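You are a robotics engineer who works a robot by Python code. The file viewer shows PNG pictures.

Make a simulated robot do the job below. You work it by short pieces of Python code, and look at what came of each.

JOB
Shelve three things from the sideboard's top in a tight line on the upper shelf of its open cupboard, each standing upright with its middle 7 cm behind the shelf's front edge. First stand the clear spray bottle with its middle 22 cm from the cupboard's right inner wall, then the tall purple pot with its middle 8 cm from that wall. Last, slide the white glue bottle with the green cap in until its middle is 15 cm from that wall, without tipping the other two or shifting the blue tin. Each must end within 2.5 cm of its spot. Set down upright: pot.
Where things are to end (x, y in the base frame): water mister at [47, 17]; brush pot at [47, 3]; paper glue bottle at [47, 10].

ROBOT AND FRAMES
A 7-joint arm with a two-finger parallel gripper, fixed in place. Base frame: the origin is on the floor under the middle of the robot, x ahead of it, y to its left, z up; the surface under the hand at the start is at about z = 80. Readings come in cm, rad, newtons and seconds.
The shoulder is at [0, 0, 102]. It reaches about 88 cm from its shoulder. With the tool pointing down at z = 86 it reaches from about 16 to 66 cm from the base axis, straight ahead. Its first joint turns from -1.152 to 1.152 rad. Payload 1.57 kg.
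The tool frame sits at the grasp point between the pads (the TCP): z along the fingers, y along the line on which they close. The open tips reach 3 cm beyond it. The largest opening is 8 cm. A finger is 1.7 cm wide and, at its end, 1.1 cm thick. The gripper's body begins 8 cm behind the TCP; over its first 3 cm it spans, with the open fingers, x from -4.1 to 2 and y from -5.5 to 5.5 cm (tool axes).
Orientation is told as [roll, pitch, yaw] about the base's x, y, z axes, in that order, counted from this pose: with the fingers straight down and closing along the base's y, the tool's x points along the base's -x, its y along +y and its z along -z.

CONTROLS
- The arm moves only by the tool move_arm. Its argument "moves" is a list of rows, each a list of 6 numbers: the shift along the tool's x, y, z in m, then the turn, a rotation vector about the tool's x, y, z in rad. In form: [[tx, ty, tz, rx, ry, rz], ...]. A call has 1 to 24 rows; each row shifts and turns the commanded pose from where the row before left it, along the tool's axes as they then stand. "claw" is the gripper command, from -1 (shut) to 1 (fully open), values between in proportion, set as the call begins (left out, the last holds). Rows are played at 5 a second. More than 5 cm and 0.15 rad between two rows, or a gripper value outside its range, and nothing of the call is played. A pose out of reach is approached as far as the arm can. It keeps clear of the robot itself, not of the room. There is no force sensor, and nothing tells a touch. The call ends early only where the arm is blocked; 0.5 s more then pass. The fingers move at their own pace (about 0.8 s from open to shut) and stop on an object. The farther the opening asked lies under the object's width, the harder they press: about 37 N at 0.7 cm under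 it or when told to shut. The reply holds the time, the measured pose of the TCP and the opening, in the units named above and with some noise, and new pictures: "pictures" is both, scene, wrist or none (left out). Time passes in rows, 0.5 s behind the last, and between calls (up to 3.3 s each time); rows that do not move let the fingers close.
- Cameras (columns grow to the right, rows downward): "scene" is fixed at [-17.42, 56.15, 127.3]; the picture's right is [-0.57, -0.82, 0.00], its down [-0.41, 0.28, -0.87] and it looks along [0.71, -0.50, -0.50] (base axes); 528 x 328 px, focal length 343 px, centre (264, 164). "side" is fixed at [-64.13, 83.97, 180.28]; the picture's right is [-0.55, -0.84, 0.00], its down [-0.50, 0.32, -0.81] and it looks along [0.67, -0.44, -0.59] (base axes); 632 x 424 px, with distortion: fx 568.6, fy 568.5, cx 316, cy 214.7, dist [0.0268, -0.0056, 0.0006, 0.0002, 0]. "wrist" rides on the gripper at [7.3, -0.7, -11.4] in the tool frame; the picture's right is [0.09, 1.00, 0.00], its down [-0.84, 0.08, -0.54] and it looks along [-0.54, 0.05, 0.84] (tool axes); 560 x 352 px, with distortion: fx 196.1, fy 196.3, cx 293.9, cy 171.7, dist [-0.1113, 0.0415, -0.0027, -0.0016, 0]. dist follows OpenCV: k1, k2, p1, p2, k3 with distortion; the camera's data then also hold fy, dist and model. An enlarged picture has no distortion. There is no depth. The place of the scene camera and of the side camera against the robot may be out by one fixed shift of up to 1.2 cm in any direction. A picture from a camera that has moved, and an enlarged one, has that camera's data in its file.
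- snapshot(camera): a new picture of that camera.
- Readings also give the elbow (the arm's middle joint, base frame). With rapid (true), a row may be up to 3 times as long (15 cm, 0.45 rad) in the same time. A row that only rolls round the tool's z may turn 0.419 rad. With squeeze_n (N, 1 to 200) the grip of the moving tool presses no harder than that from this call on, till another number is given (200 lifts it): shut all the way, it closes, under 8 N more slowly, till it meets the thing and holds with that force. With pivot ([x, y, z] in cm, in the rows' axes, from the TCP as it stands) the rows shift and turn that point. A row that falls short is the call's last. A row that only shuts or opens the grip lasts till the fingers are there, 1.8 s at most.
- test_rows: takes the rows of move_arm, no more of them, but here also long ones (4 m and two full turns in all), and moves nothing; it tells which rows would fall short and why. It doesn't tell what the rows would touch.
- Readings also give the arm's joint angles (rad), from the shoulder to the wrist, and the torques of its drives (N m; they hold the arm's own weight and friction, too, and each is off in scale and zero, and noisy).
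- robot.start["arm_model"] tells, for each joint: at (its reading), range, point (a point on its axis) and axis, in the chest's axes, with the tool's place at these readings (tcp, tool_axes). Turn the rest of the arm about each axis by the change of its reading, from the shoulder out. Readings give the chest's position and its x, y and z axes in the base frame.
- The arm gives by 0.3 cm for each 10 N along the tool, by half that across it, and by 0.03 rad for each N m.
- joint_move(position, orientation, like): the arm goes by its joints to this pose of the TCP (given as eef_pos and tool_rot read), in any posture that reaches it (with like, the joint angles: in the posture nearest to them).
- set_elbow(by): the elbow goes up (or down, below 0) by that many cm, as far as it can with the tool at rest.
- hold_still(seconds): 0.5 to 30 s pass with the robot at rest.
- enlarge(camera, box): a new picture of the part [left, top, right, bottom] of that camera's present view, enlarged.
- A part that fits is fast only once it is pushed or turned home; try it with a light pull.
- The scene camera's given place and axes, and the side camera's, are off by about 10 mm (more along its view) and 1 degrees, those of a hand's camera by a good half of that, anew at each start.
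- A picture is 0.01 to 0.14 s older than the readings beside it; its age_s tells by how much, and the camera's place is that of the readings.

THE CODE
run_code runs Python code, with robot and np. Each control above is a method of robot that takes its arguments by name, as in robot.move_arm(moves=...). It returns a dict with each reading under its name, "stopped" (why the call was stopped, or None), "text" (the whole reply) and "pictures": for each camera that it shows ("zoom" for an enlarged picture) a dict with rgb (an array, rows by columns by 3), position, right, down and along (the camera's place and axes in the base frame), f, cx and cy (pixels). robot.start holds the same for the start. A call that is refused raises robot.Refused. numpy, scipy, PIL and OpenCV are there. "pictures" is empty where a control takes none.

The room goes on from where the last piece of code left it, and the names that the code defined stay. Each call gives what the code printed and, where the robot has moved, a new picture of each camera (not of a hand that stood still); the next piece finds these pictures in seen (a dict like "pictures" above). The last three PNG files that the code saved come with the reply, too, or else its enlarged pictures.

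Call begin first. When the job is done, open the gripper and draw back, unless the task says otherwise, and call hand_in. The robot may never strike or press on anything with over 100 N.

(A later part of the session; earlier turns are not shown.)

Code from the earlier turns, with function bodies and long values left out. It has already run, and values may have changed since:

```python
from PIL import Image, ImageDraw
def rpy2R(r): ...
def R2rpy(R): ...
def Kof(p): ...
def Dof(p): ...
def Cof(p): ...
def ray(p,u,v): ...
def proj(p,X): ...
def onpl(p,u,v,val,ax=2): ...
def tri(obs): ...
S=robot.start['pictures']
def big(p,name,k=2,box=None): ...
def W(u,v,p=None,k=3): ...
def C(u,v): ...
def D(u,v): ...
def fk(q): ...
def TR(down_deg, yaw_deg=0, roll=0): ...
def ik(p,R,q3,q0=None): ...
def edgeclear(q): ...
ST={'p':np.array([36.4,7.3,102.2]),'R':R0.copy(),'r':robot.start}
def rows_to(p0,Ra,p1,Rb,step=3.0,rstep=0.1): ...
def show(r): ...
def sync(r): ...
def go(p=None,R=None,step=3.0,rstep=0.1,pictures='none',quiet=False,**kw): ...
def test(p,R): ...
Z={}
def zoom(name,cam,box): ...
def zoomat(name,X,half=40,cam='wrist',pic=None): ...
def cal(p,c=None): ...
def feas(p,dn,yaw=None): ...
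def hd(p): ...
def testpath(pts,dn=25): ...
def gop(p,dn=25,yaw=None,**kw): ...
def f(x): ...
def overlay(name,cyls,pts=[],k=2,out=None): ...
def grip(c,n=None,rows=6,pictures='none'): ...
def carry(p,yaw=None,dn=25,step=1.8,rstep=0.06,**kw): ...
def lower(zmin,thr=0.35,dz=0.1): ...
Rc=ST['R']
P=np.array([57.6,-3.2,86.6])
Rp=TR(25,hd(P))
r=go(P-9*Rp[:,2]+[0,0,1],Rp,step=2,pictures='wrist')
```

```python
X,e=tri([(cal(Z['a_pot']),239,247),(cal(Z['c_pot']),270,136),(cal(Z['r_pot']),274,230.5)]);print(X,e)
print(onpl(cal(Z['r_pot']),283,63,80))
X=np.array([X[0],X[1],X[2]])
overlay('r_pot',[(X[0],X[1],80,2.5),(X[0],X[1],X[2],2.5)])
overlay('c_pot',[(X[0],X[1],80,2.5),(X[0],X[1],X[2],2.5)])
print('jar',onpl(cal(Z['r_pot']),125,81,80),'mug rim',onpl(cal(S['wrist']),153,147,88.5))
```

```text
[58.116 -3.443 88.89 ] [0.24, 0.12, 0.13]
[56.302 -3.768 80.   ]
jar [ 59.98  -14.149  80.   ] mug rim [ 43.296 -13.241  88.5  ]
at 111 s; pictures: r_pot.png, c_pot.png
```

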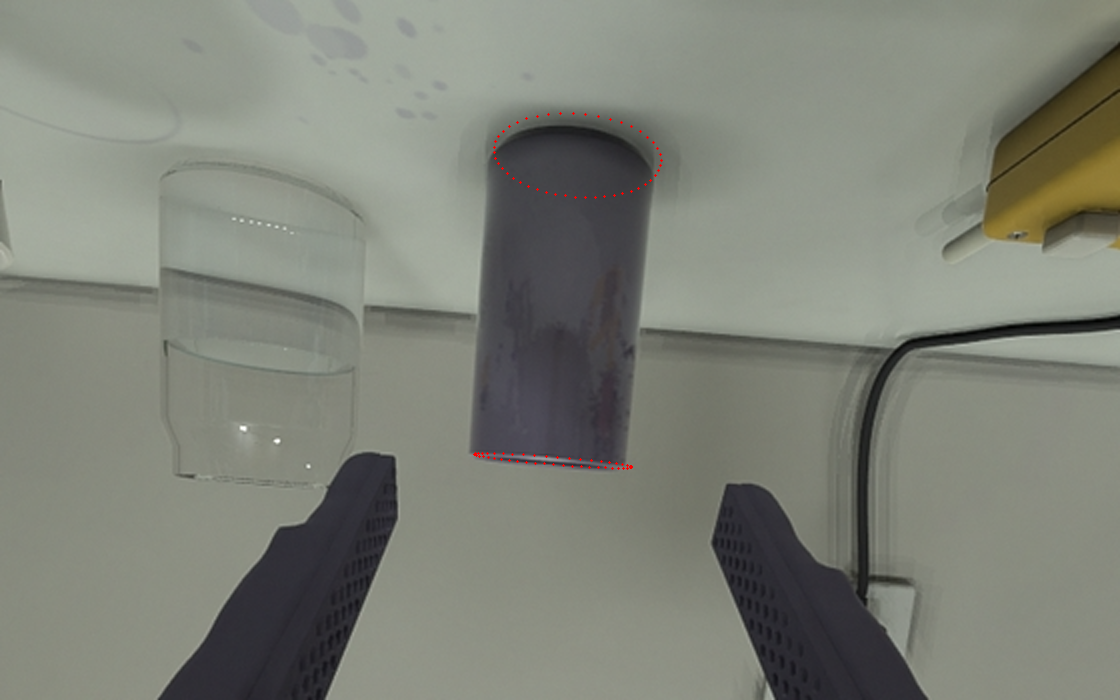

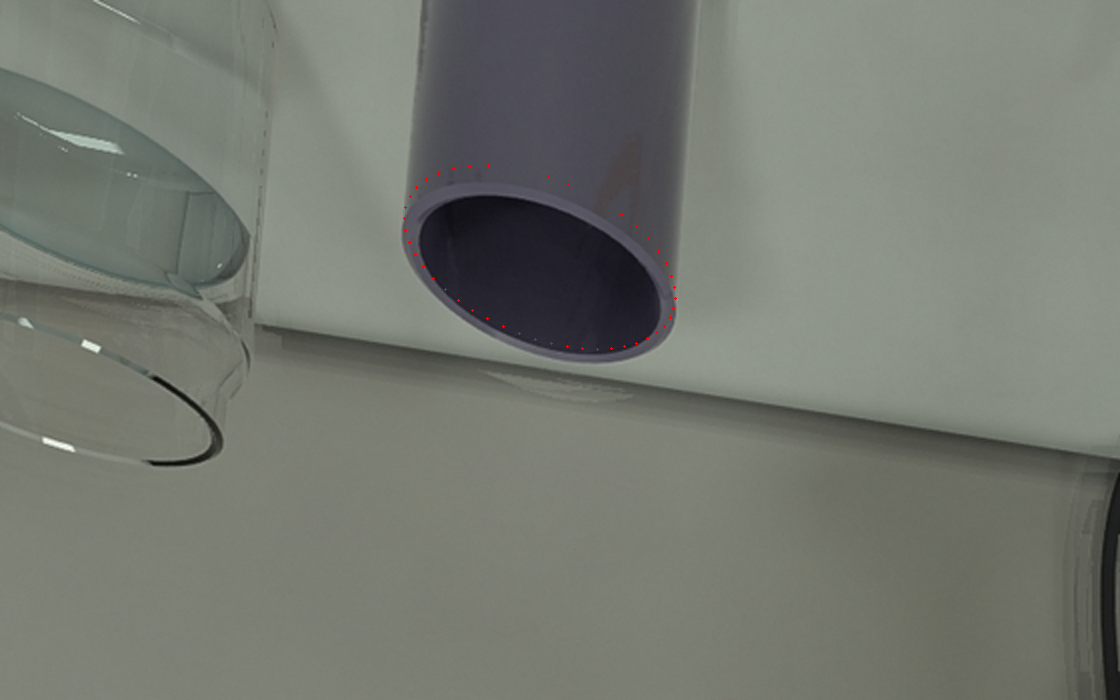

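```python
P=np.array([58.4,-3.55,86.4]); Rp=TR(25,-2)
go(P-7*Rp[:,2]+[0,0,0.5],Rp,step=1.5,claw=0.8)
r=go(P,Rp,step=1.2,pictures='wrist'); Z['s']=r['pictures']['wrist']
zoom('s_pot','wrist',[140,30,470,237])
overlay('s_pot',[(58.4,-3.55,80,2.5),(58.4,-3.55,89,2.5)],[P])
zoomat('o_side',[52,-3,86],40,cam='side'); Image.fromarray(Z['o_side']['rgb']).save('is.png')
```

```text
t 112.1 p [52.16, -3.34, 89.79] rpy [-0.007, -1.135, -0.027] w 7.21 q [0.082, 0.227, 0.841, 1.803, -0.054, -0.862, 0.012] tq [0.06, -9.56, -6.96, -2.02, 0.02, -0.83, 0.03] edge 9.8 
t 113.9 p [58.48, -3.56, 86.56] rpy [-0.007, -1.135, -0.027] w 7.21 q [0.073, 0.436, 0.789, 1.574, -0.047, -0.789, 0.014] tq [0.37, -11.11, -7.46, -1.87, -0.05, -0.78, 0.05] edge 6.5
at 114 s; pictures: scene, wrist, side, s_pot.png, is.png
```

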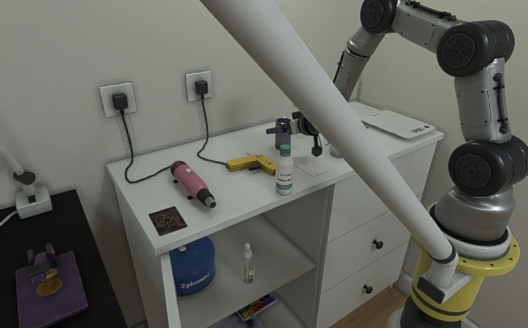

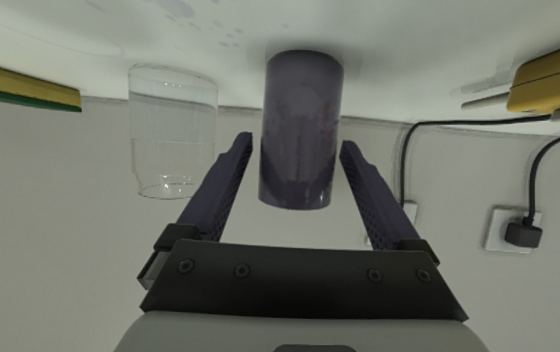

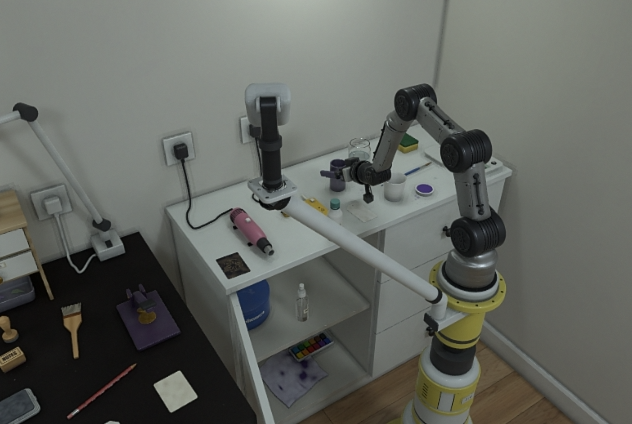

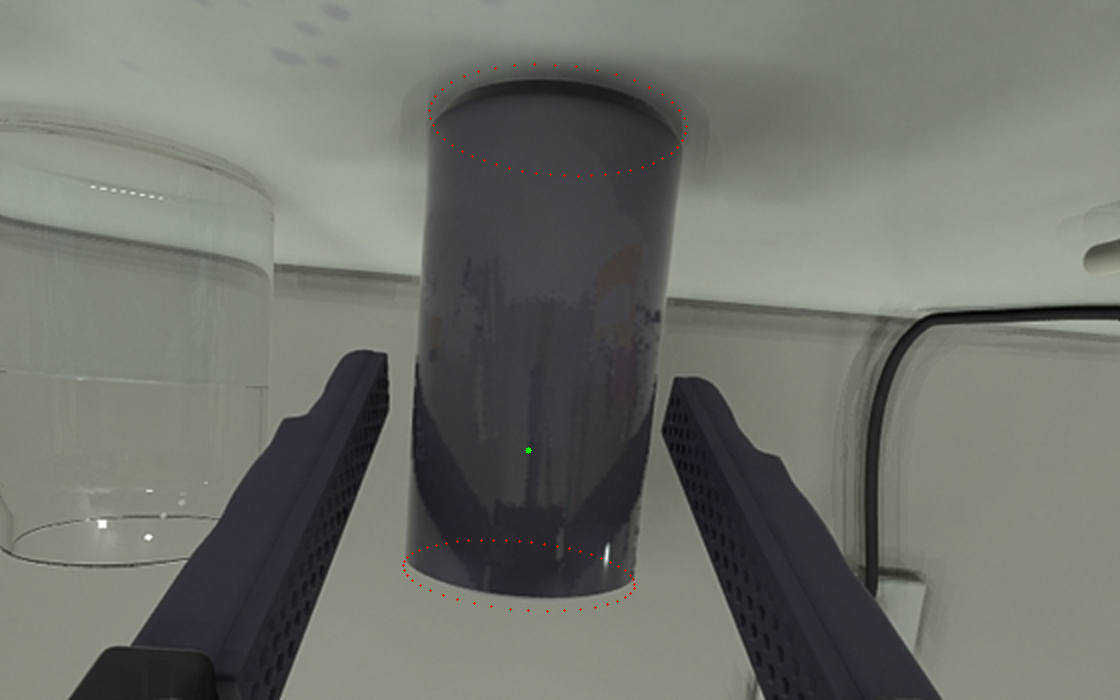

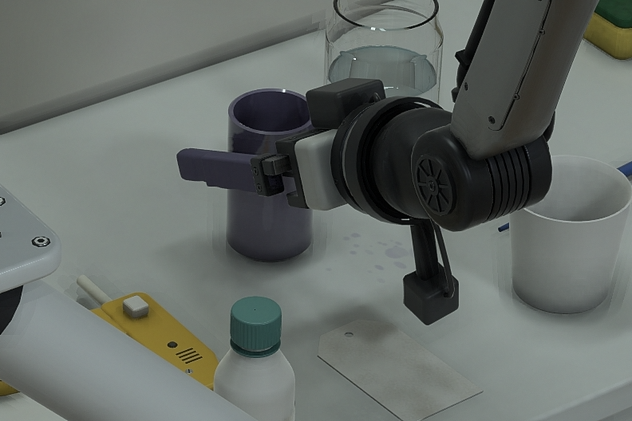

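```python
r=grip(-1,15,rows=7)
r=grip(-1,200,rows=4); W0=r['gripper_width']
zoom('m0z','wrist',[170,30,440,230])
Pg=ST['p'].copy()
go(Pg+[0,0,1.5],step=0.5)
for i in range(3):
    r=robot.hold_still(seconds=1.5); print(r['gripper_width'])
go(Pg+[-2,0,1.5],step=2)
zoom('m1z','wrist',[170,30,440,230])
```

```text
t 116.7 p [58.43, -3.54, 86.59] rpy [-0.007, -1.137, -0.028] w 5.19 q [0.073, 0.435, 0.791, 1.576, -0.047, -0.792, 0.014] tq [0.29, -9.46, -6.62, -1.57, -0.01, -0.36, -0.02] edge 6.5 
t 117.6 p [58.43, -3.54, 86.59] rpy [-0.007, -1.137, -0.027] w 5.15 q [0.073, 0.435, 0.791, 1.576, -0.047, -0.792, 0.014] tq [0.3, -9.69, -6.48, -1.54, -0.04, -0.37, 0.02] edge 6.5 
t 118.6 p [58.46, -3.54, 87.94] rpy [-0.007, -1.135, -0.027] w 5.15 q [0.073, 0.403, 0.777, 1.592, -0.049, -0.763, 0.016] tq [0.13, -11.93, -9.05, -3.02, 0.0, -1.14, 0.01] edge 8.0 
5.15
5.15
5.15
t 123.8 p [56.45, -3.56, 88.02] rpy [-0.007, -1.135, -0.027] w 5.15 q [0.079, 0.356, 0.81, 1.651, -0.052, -0.808, 0.016] tq [0.33, -11.09, -8.88, -2.99, -0.01, -1.09, 0.06] edge 8.0
at 124 s; pictures: scene, wrist, side, 168_zoom.png, 174_zoom.png
```

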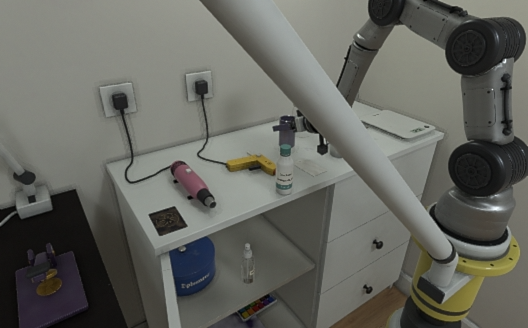

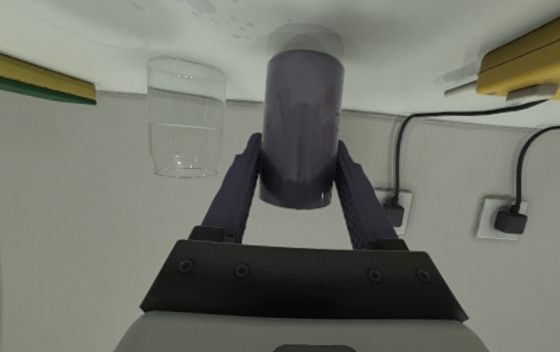

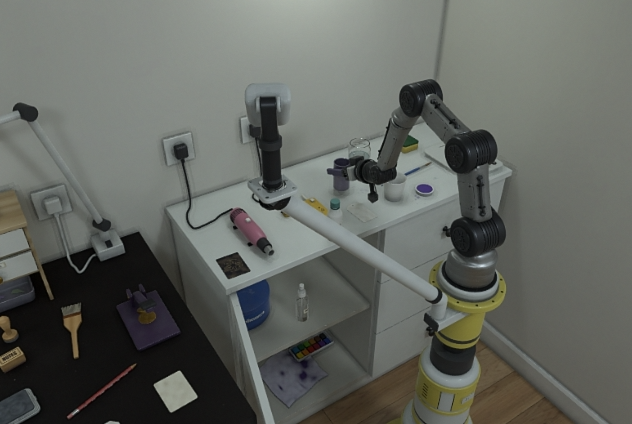

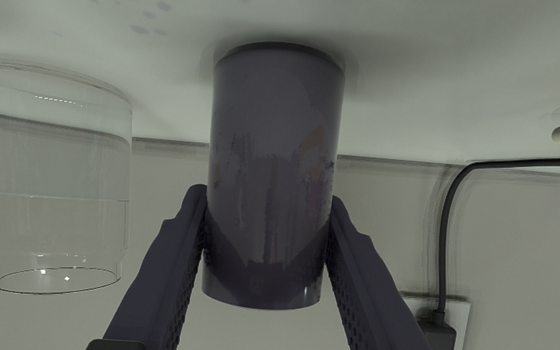

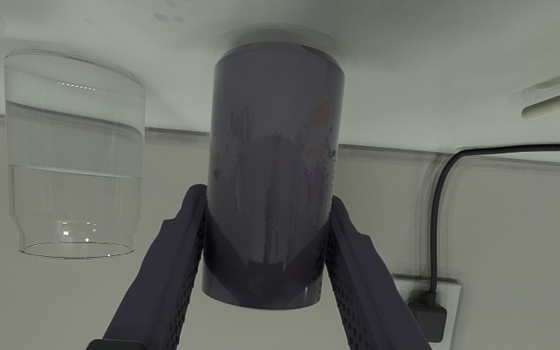

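```python
carry([54,-2,99.5]);carry([50,13,99.5]);carry([42,24,99])
r=carry([27.3,25.5,93])
zoom('m2z','wrist',[170,30,440,230])
carry([27.3,25.5,78]);carry([28,25,68]);carry([32,16,58]);r=carry([35,4,56.5])
zoom('m3z','wrist',[170,30,440,230])
feas([47.1,3.2,49.8],25,yaw=0)
```

```text
t 125.6 p [53.89, -2.01, 99.46] rpy [-0.007, -1.135, -0.027] w 5.15 q [0.038, 0.066, 0.691, 1.817, -0.003, -0.565, -0.002] tq [0.34, -8.78, -8.4, -3.87, -0.16, -1.22, 0.06] edge 19.6 
t 128.0 p [49.97, 13.17, 99.6] rpy [0.007, -1.134, 0.251] w 5.15 q [-0.251, -0.005, 0.723, 1.888, -0.016, -0.597, 0.012] tq [0.29, -9.06, -8.37, -3.45, -0.1, -1.22, 0.04] edge 19.6 
t 130.0 p [41.88, 23.74, 99.13] rpy [-0.001, -1.132, 0.519] w 5.15 q [-0.518, -0.052, 0.717, 2.018, 0.0, -0.674, -0.002] tq [0.49, -7.57, -8.2, -3.52, -0.12, -1.03, 0.09] edge 19.1 
t 132.2 p [27.23, 25.49, 93.05] rpy [0.008, -1.134, 0.741] w 5.15 q [-0.756, -0.18, 0.972, 2.262, 0.003, -1.049, 0.003] tq [0.59, -5.14, -6.89, -2.03, -0.14, -1.05, 0.09] edge 15.3 
t 134.4 p [27.25, 25.46, 78.15] rpy [0.008, -1.135, 0.741] w 5.15 q [-0.75, 0.243, 1.381, 1.803, 0.0, -1.422, 0.005] tq [0.41, -8.06, -6.09, 0.25, -0.04, -1.05, 0.05] edge 7.7 
t 136.1 p [27.96, 24.88, 68.0] rpy [0.003, -1.131, 0.727] w 5.15 q [-0.724, 0.606, 1.478, 1.421, -0.007, -1.496, -0.002] tq [0.8, -8.41, -4.05, 0.47, -0.11, -1.05, -0.05] edge 11.7 
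t 138.1 p [31.85, 16.03, 57.98] rpy [0.006, -1.138, 0.458] w 5.15 q [-0.468, 1.028, 1.473, 1.052, 0.003, -1.55, 0.003] tq [0.65, -8.73, -2.26, 0.85, -0.06, -1.05, 0.0] edge 15.0 
t 139.9 p [34.86, 3.98, 56.48] rpy [-0.002, -1.132, 0.112] w 5.15 q [-0.122, 1.093, 1.463, 1.002, 0.01, -1.548, 0.003] tq [-0.21, -9.46, -2.13, 0.49, 0.03, -1.04, 0.09] edge 12.7 
[47.1  3.2 49.8] 25 0.5:[1.65,1.26,0.1,-1.40]c2.7 0.8:[1.52,1.01,0.1,-1.33]c4.2 1.0:[1.44,0.82,0.1,-1.26]c5.5 1.2:[1.38,0.60,0.1,-1.17]c7.2 1.4:[1.35,0.33,0.1,-1.07]c9.1 1.6:no
at 140 s; pictures: scene, wrist, side, 180_zoom.png, 185_zoom.png
```

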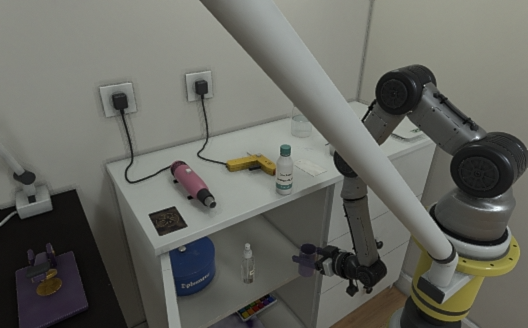

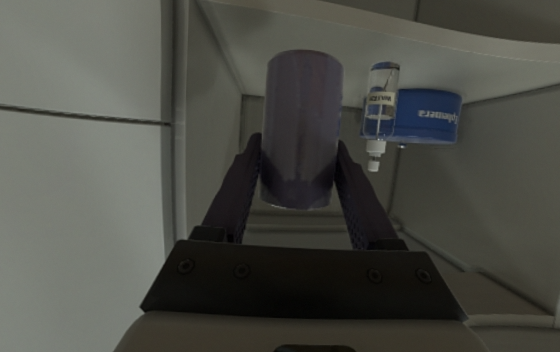

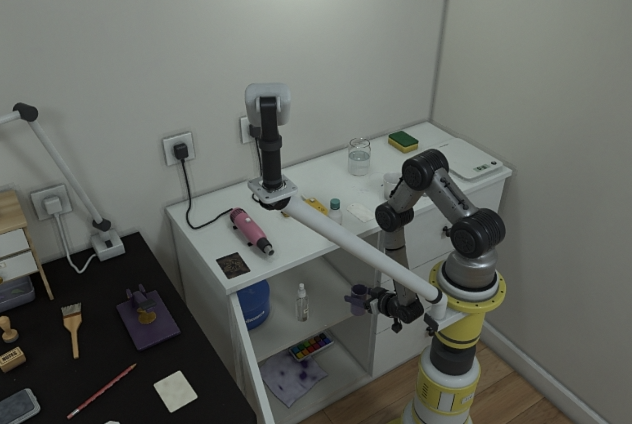

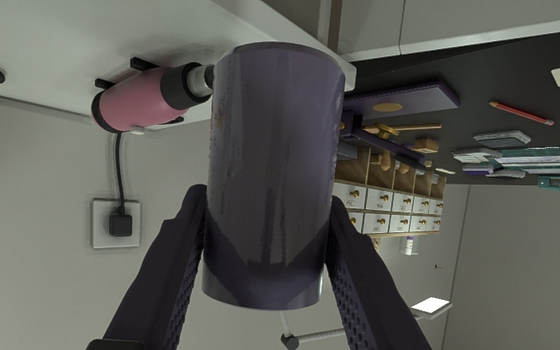

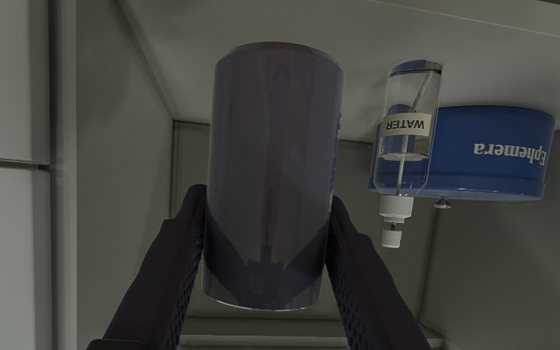

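```python
carry([40,3.4,54],yaw=-1)
carry([44,3.2,52.5],yaw=-2,step=1.0)
r=carry([47.1,3.1,51.0],yaw=-2,step=0.8)
zoomat('p_side',[35,3,64],65,cam='scene')
zoomat('p_side2',[35,3,66],50,cam='side')
```

```text
t 141.2 p [39.86, 3.34, 53.95] rpy [0.002, -1.133, -0.02] w 5.15 q [-0.185, 1.194, 1.337, 0.89, 0.187, -1.408, 0.058] tq [0.02, -10.26, -2.7, -0.04, 0.08, -1.08, 0.07] edge 10.1 
t 142.6 p [44.0, 3.19, 52.55] rpy [0.001, -1.135, -0.038] w 5.13 q [-0.164, 1.271, 1.234, 0.808, 0.187, -1.306, 0.037] tq [0.39, -10.92, -3.15, -0.53, 0.05, -1.06, 0.01] edge 7.9 
t 143.9 p [46.81, 2.98, 51.09] rpy [0.001, -1.138, -0.039] w 5.17 q [-0.138, 1.354, 1.145, 0.733, 0.168, -1.227, 0.017] tq [0.42, -11.77, -3.52, -0.36, -0.06, -1.08, 0.01] edge 6.4
at 144 s; pictures: scene, wrist, side, 191_zoom.png, 193_zoom.png
```

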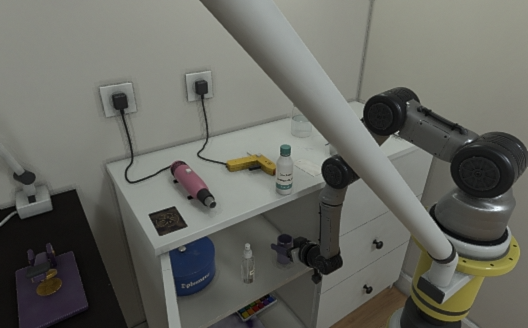

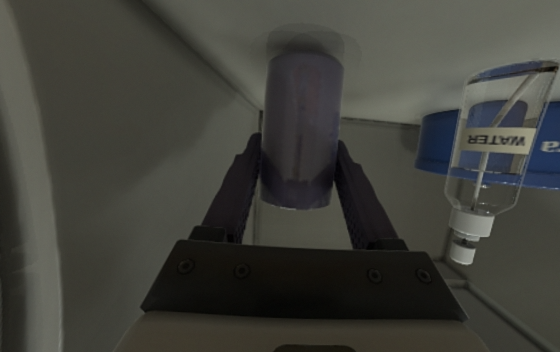

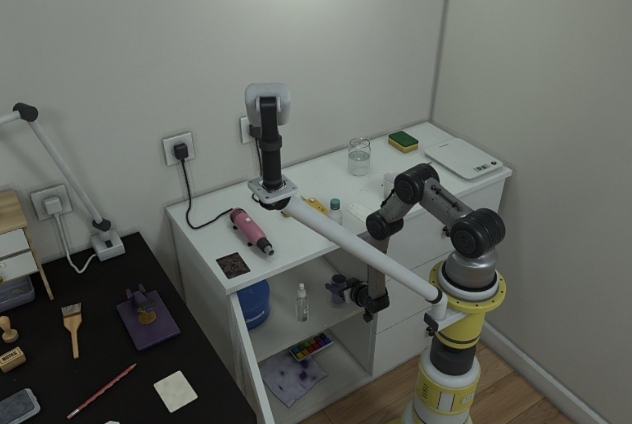

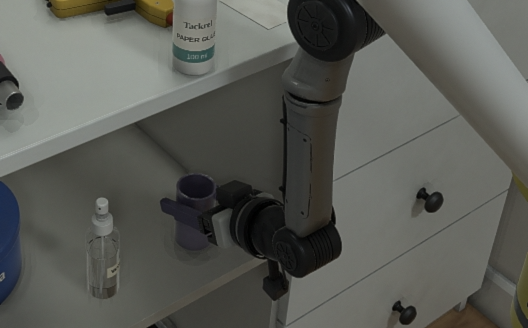

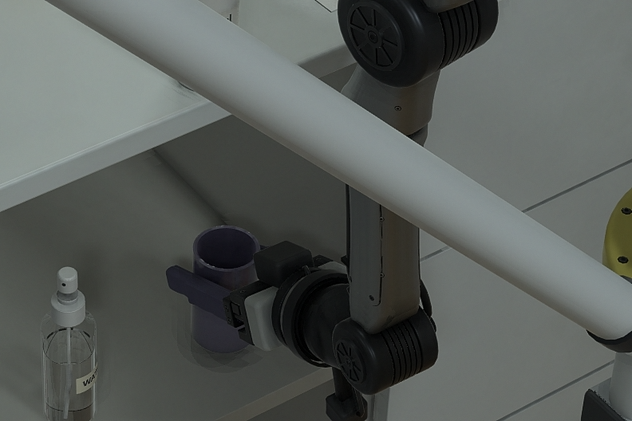

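```python
go([47.15,3.1,50.4],step=0.3)
lower(49.4,thr=0.4)
zoom('m4z','wrist',[170,10,440,230])
```

```text
t 145.0 p [46.94, 3.11, 50.4] rpy [0.003, -1.137, -0.04] w 5.14 q [-0.141, 1.381, 1.131, 0.716, 0.171, -1.22, 0.017] tq [0.11, -11.6, -3.81, -0.6, -0.03, -1.13, 0.02] edge 6.5 
50.30 [46.93, 3.11, 50.35] -1.137 5.14 -11.17 -3.94 -0.97 -1.21
50.20 [46.93, 3.08, 50.32] -1.137 5.14 -11.41 -4.14 -1.12 -1.21
50.10 [46.87, 3.01, 50.27] -1.137 5.14 -11.19 -3.89 -0.96 -1.18
50.00 [46.97, 3.15, 50.04] -1.138 5.14 -10.93 -3.66 -0.9 -1.12
49.90 [46.98, 3.15, 50.02] -1.137 5.14 -11.16 -3.85 -0.9 -0.99
49.80 [46.98, 3.16, 50.01] -1.138 5.14 -9.43 -3.61 -0.43 -0.55
contact
at 147 s; pictures: scene, wrist, side, 202_zoom.png
```

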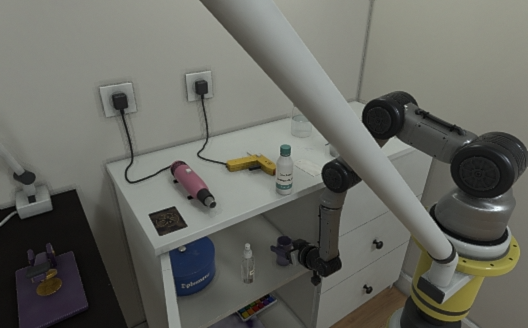

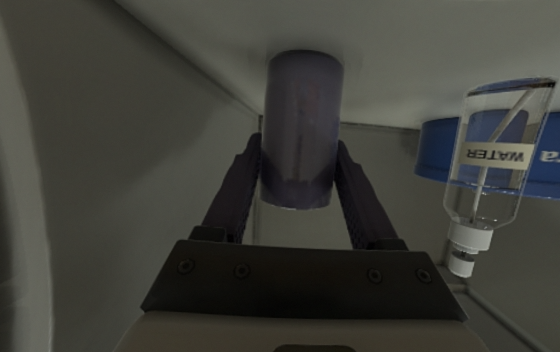

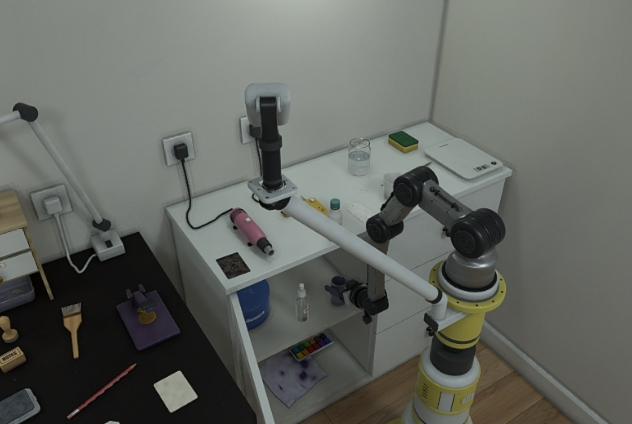

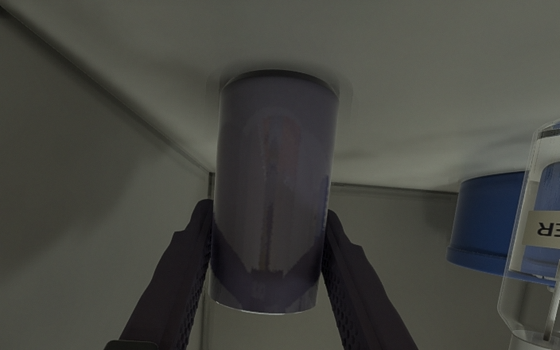

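```python
grip(0.45,rows=3); grip(0.7,rows=3)
Rc=ST['R']
go(ST['p']-9*Rc[:,2],step=1.2)
r=gop([34,8,56],dn=28,yaw=8,pictures='wrist'); Z['t']=r['pictures']['wrist']
zoomat('t_both',[47.1,10,50],85,pic=Z['t'])
overlay('t_both',[(47.1,17.2,43.4,2.1),(47.1,17.2,57.7,.7),(47.1,3.1,43.4,2.6),(47.1,3.1,52.4,2.6)])
```

```text
t 148.2 p [46.87, 3.01, 49.92] rpy [0.004, -1.128, -0.041] w 5.75 q [-0.14, 1.401, 1.115, 0.702, 0.168, -1.206, 0.017] tq [-0.04, -10.47, -3.09, -0.48, -0.01, -0.8, 0.02] edge 6.4 
t 149.2 p [46.87, 3.01, 49.92] rpy [0.004, -1.128, -0.041] w 6.75 q [-0.14, 1.401, 1.115, 0.702, 0.169, -1.206, 0.017] tq [0.28, -10.23, -3.3, -0.49, -0.05, -0.77, 0.02] edge 6.4 
t 151.3 p [39.01, 3.37, 53.64] rpy [0.008, -1.13, -0.041] w 6.75 q [-0.206, 1.204, 1.342, 0.892, 0.22, -1.421, 0.073] tq [-0.14, -8.5, -2.26, -0.01, 0.08, -0.68, 0.0] edge 10.4 
t 152.2 p [33.74, 8.07, 56.12] rpy [0.0, -1.078, 0.137] w 6.75 q [-0.353, 1.063, 1.456, 1.042, 0.188, -1.489, 0.087] tq [0.7, -7.47, -1.8, 0.55, -0.06, -0.71, 0.01] edge 13.8
at 152 s; pictures: scene, wrist, side, t_both.png
```

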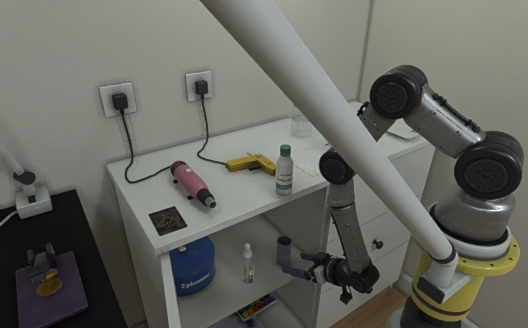

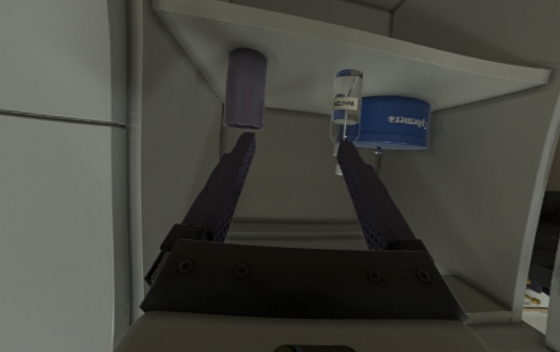

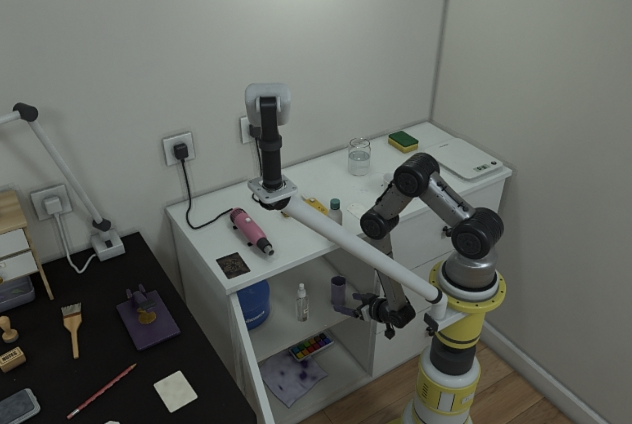

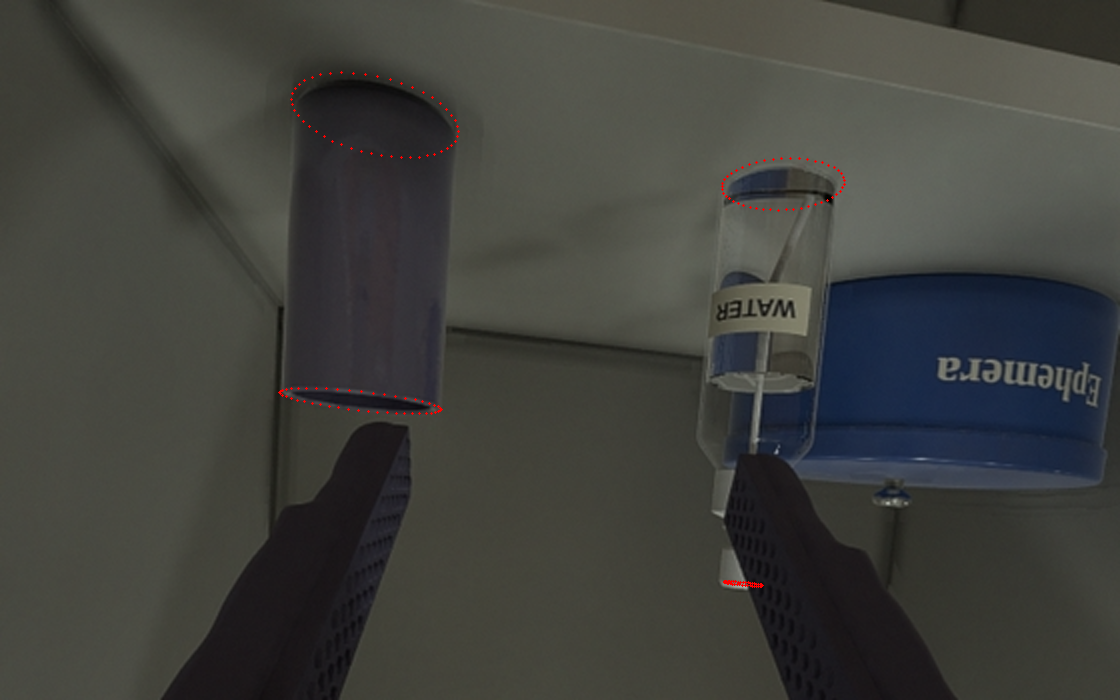

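```python
gop([31,18,58],claw=0.0);gop([28,25,68]);gop([27,26,80]);gop([27,26,98])
G=np.array([37.85,11.7,86.0]); Rg=TR(25,hd(G))
print(testpath([[33,10.2,98],[33,10.2,90],[37,11.4,86.4]]))
gop([32,18,98],claw=0.8)
r=go([33,10.2,96],Rg,pictures='wrist',step=2); Z['u']=r['pictures']['wrist']
zoomat('u_glue',G+[0,0,1],110,pic=Z['u'])
overlay('u_glue',[(G[0],G[1],80,2.2),(G[0],G[1],87,2.2),(G[0],G[1],92.45,1.35)])
```

```text
t 153.5 p [30.88, 18.04, 58.29] rpy [-0.001, -1.131, 0.529] w 3.95 q [-0.527, 1.014, 1.473, 1.061, -0.002, -1.539, -0.002] tq [0.02, -7.73, -1.54, 0.31, -0.07, -0.83, 0.01] edge 15.6 
t 154.8 p [27.91, 24.84, 68.06] rpy [0.0, -1.132, 0.727] w 3.95 q [-0.728, 0.613, 1.47, 1.436, -0.002, -1.506, 0.0] tq [0.91, -7.1, -3.7, 0.55, -0.13, -0.85, -0.01] edge 11.9 
t 156.3 p [26.73, 25.79, 79.99] rpy [0.006, -1.132, 0.763] w 3.95 q [-0.763, 0.173, 1.351, 1.876, -0.007, -1.388, 0.0] tq [0.79, -6.01, -4.93, 0.13, -0.16, -0.86, -0.02] edge 8.3 
t 158.0 p [26.81, 25.73, 98.14] rpy [0.006, -1.132, 0.761] w 3.95 q [-0.752, -0.312, 0.817, 2.327, -0.023, -0.822, 0.01] tq [-0.32, -3.16, -5.48, -2.56, 0.08, -0.9, -0.05] edge 19.9 
every row is in reach
t 159.2 p [31.86, 17.98, 98.11] rpy [-0.002, -1.135, 0.516] w 7.18 q [-0.51, -0.309, 0.806, 2.36, -0.005, -0.85, 0.002] tq [-0.43, -3.47, -5.48, -1.94, 0.04, -0.8, 0.01] edge 18.3 
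t 160.6 p [32.92, 10.12, 96.0] rpy [0.008, -1.136, 0.295] w 7.18 q [-0.284, -0.37, 0.948, 2.361, -0.023, -0.934, 0.009] tq [-0.08, -2.65, -5.36, -1.92, 0.0, -0.73, -0.02] edge 16.1
at 161 s; pictures: scene, wrist, side, u_glue.png
```

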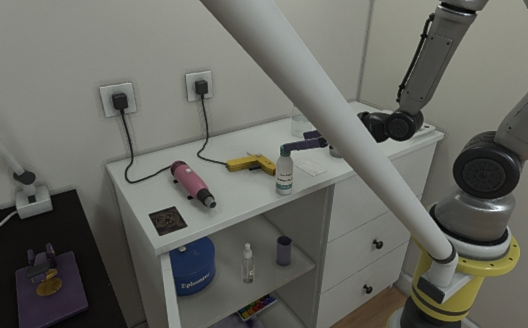

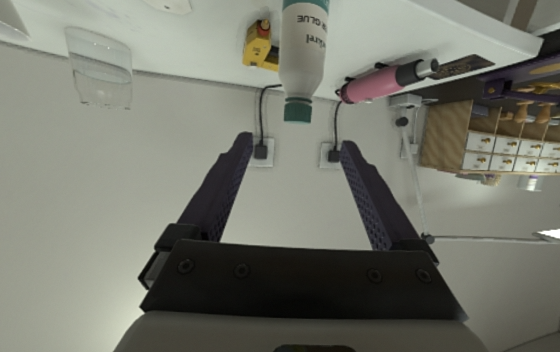

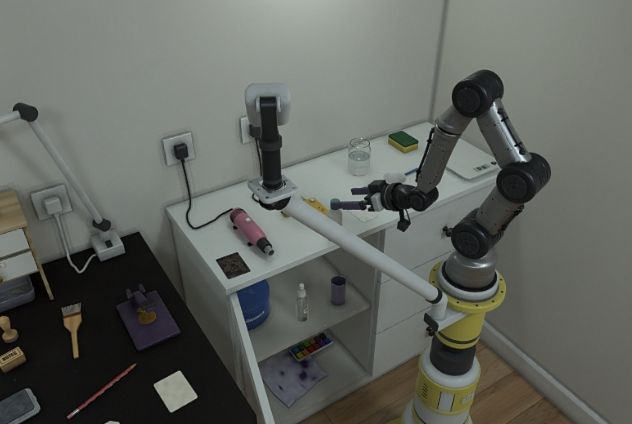

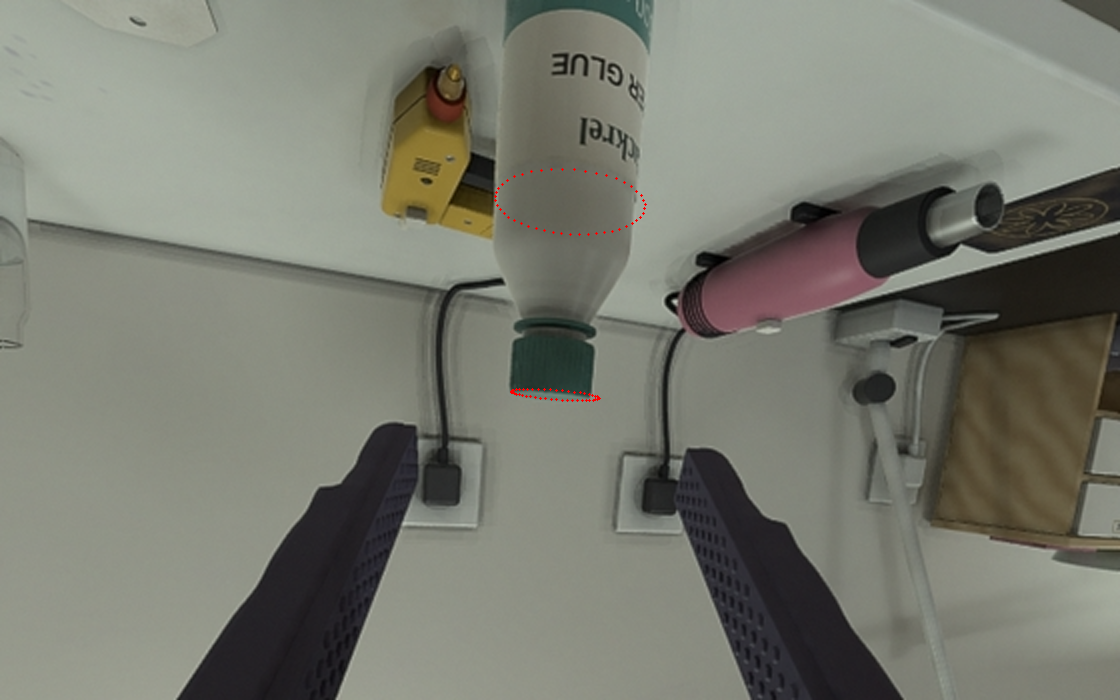

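```python
G=np.array([37.9,11.6,85.6]); Rg=TR(25,17)
Pg=G-0.8*Rg[:,2]
go(Pg-3*Rg[:,2]+[0,0,3],Rg,step=1.5)
r=go(Pg,Rg,step=1.0,pictures='wrist'); Z['v']=r['pictures']['wrist']
zoom('v_glue','wrist',[140,30,470,237])
overlay('v_glue',[(G[0],G[1],80,2.05),(G[0],G[1],87,2.05)],[G])
zoomat('o_side',[35,11,86],35,cam='scene'); Image.fromarray(Z['o_side']['rgb']).save('is.png')
```

```text
t 162.0 p [34.39, 10.45, 90.31] rpy [0.007, -1.137, 0.297] w 7.18 q [-0.283, -0.213, 1.155, 2.183, -0.021, -1.122, 0.003] tq [-0.03, -5.12, -6.36, -0.86, -0.02, -0.71, 0.04] edge 10.4 
t 163.7 p [37.15, 11.36, 86.04] rpy [0.007, -1.137, 0.297] w 7.18 q [-0.284, -0.054, 1.253, 1.99, -0.019, -1.183, 0.002] tq [0.48, -5.52, -6.11, -0.77, -0.13, -0.73, 0.04] edge 6.0
at 164 s; pictures: scene, wrist, side, v_glue.png, is.png
```

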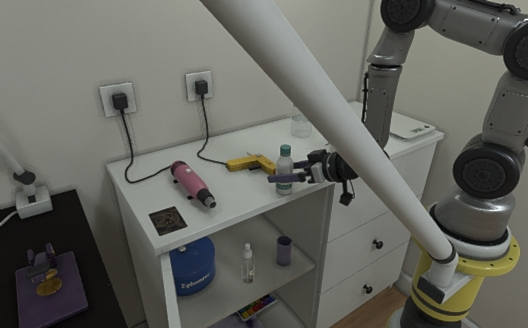

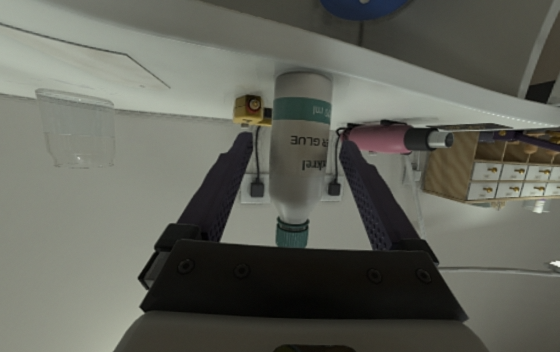

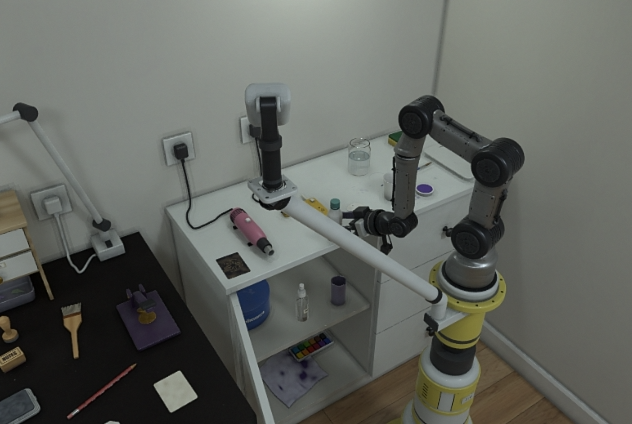

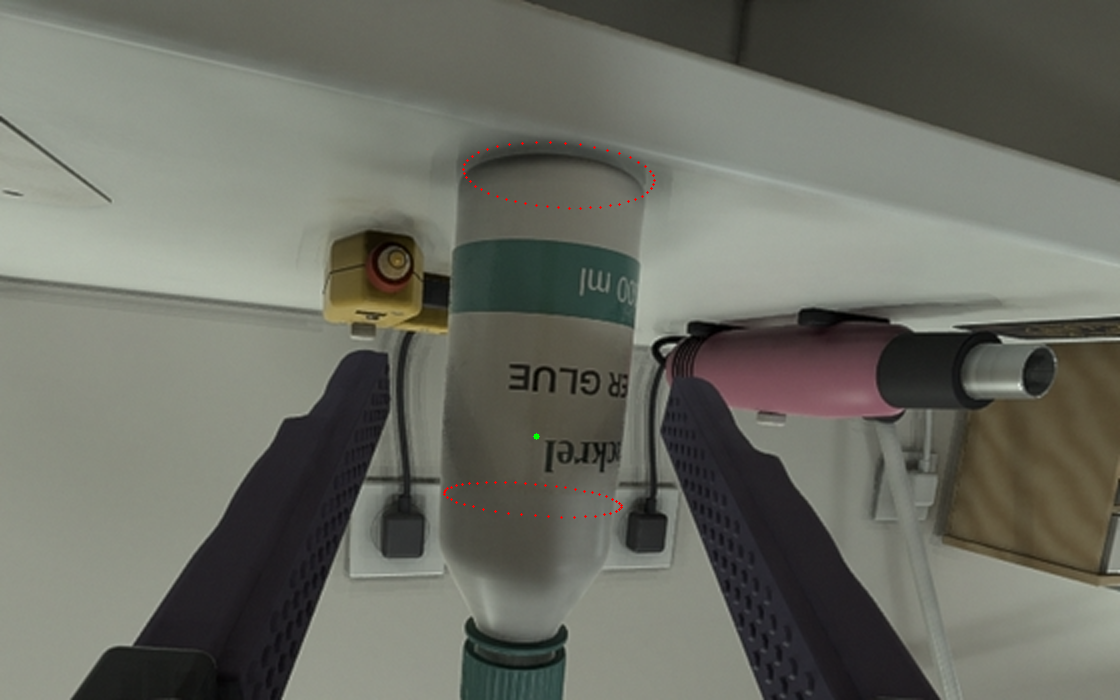

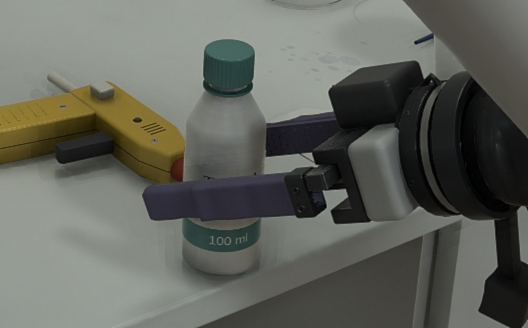

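```python
r=grip(-1,15,rows=7)
r=grip(-1,200,rows=4); W0=r['gripper_width']
zoom('m0z','wrist',[150,40,450,240])
Pg=ST['p'].copy()
go(Pg+[0,0,1.5],step=0.5)
for i in range(3):
    r=robot.hold_still(seconds=1.5); print(r['gripper_width'])
zoom('m1z','wrist',[150,40,450,240])
```

```text
t 166.8 p [37.15, 11.4, 86.03] rpy [0.006, -1.136, 0.291] w 4.05 q [-0.291, -0.052, 1.253, 1.99, -0.005, -1.183, 0.002] tq [0.1, -5.8, -5.9, -0.75, -0.07, -0.76, 0.02] edge 6.0 
t 167.7 p [37.15, 11.4, 86.03] rpy [0.006, -1.136, 0.291] w 4.02 q [-0.291, -0.052, 1.253, 1.99, -0.005, -1.183, 0.002] tq [0.06, -5.85, -6.0, -0.58, -0.08, -0.78, 0.04] edge 6.0 
t 168.7 p [37.39, 11.29, 87.4] rpy [0.006, -1.134, 0.291] w 4.02 q [-0.291, -0.091, 1.213, 2.026, -0.005, -1.141, 0.002] tq [0.1, -6.47, -6.88, -0.84, -0.05, -0.97, 0.06] edge 7.4 
4.02
4.02
4.02
at 173 s; pictures: scene, wrist, side, 227_zoom.png, 232_zoom.png
```

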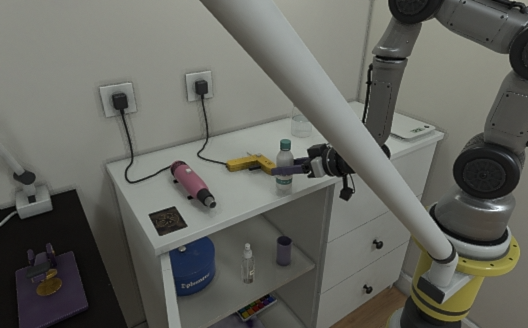

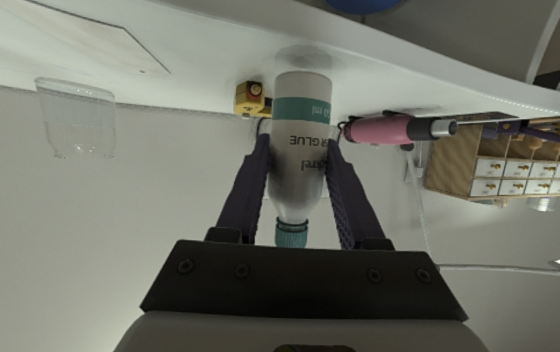

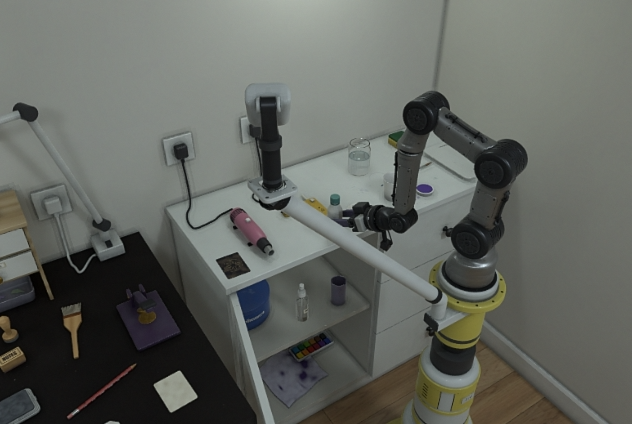

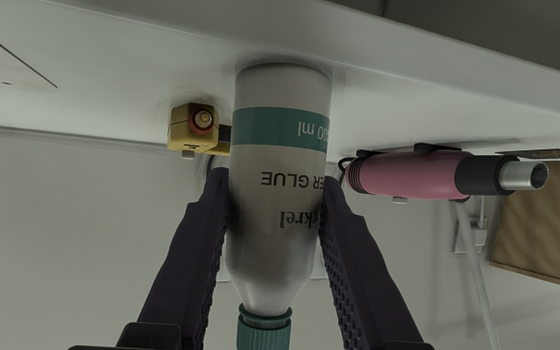

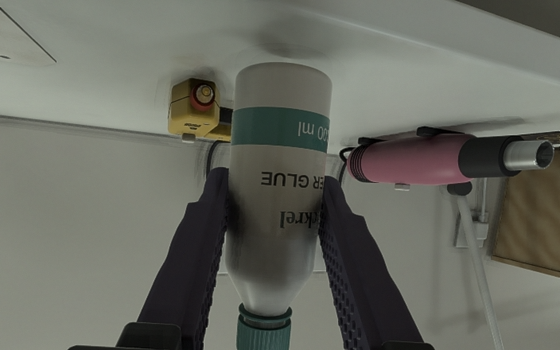

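```python
carry([33,19.5,87.6]);carry([27,25.5,87.6]);carry([27,25.5,78]);carry([27.5,25,68]);carry([32,15,57]);carry([36,10.3,53],yaw=0)
r=carry([41.9,10.3,50.3],yaw=0,step=1.0,pictures='wrist'); Z['w']=r['pictures']['wrist']
zoom('w_z','wrist',[110,10,500,254])
overlay('w_z',[(47.1,17.2,43.4,2.1),(47.1,17.2,50,2.1),(47.1,3.1,43.4,2.6),(47.1,3.1,52.4,2.6),(42.6,10.3,44.4,2.05)])
zoomat('o_side',[44,10,49],38,cam='scene'); Image.fromarray(Z['o_side']['rgb']).save('is.png')
```

```text
t 174.8 p [33.02, 19.4, 87.57] rpy [-0.003, -1.134, 0.536] w 4.02 q [-0.532, -0.113, 1.222, 2.049, 0.002, -1.148, -0.002] tq [0.19, -5.57, -6.49, -1.01, -0.06, -0.86, 0.12] edge 7.8 
t 176.2 p [26.95, 25.34, 87.66] rpy [0.01, -1.131, 0.748] w 4.02 q [-0.759, -0.14, 1.236, 2.084, 0.002, -1.168, 0.003] tq [0.02, -5.95, -6.51, -0.94, 0.02, -0.86, 0.08] edge 11.2 
t 177.8 p [26.83, 25.53, 78.09] rpy [0.01, -1.131, 0.748] w 4.02 q [-0.759, 0.145, 1.48, 1.751, 0.002, -1.365, 0.005] tq [0.6, -6.35, -5.69, -0.22, -0.13, -0.88, -0.01] edge 8.1 
t 179.3 p [27.51, 24.82, 68.0] rpy [0.008, -1.133, 0.728] w 4.02 q [-0.731, 0.628, 1.457, 1.449, -0.005, -1.525, 0.002] tq [0.36, -8.68, -4.01, 0.65, -0.11, -0.88, 0.01] edge 12.0 
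t 181.6 p [31.9, 15.01, 57.09] rpy [0.005, -1.132, 0.432] w 4.02 q [-0.435, 1.079, 1.44, 1.052, -0.003, -1.562, 0.0] tq [-0.35, -8.82, -1.38, 1.04, 0.06, -0.85, 0.05] edge 14.4 
t 183.5 p [36.08, 10.17, 53.04] rpy [0.002, -1.132, -0.001] w 4.02 q [-0.572, 1.25, 1.312, 0.897, 0.522, -1.405, 0.173] tq [-0.07, -9.45, -1.9, 0.52, 0.2, -0.99, 0.05] edge 13.9 
t 185.4 p [41.99, 10.14, 50.34] rpy [0.004, -1.134, -0.001] w 4.02 q [-0.435, 1.368, 1.169, 0.775, 0.407, -1.29, 0.075] tq [-0.53, -9.36, -3.08, -0.32, 0.16, -0.84, 0.04] edge 10.1
at 185 s; pictures: scene, wrist, side, w_z.png, is.png
```

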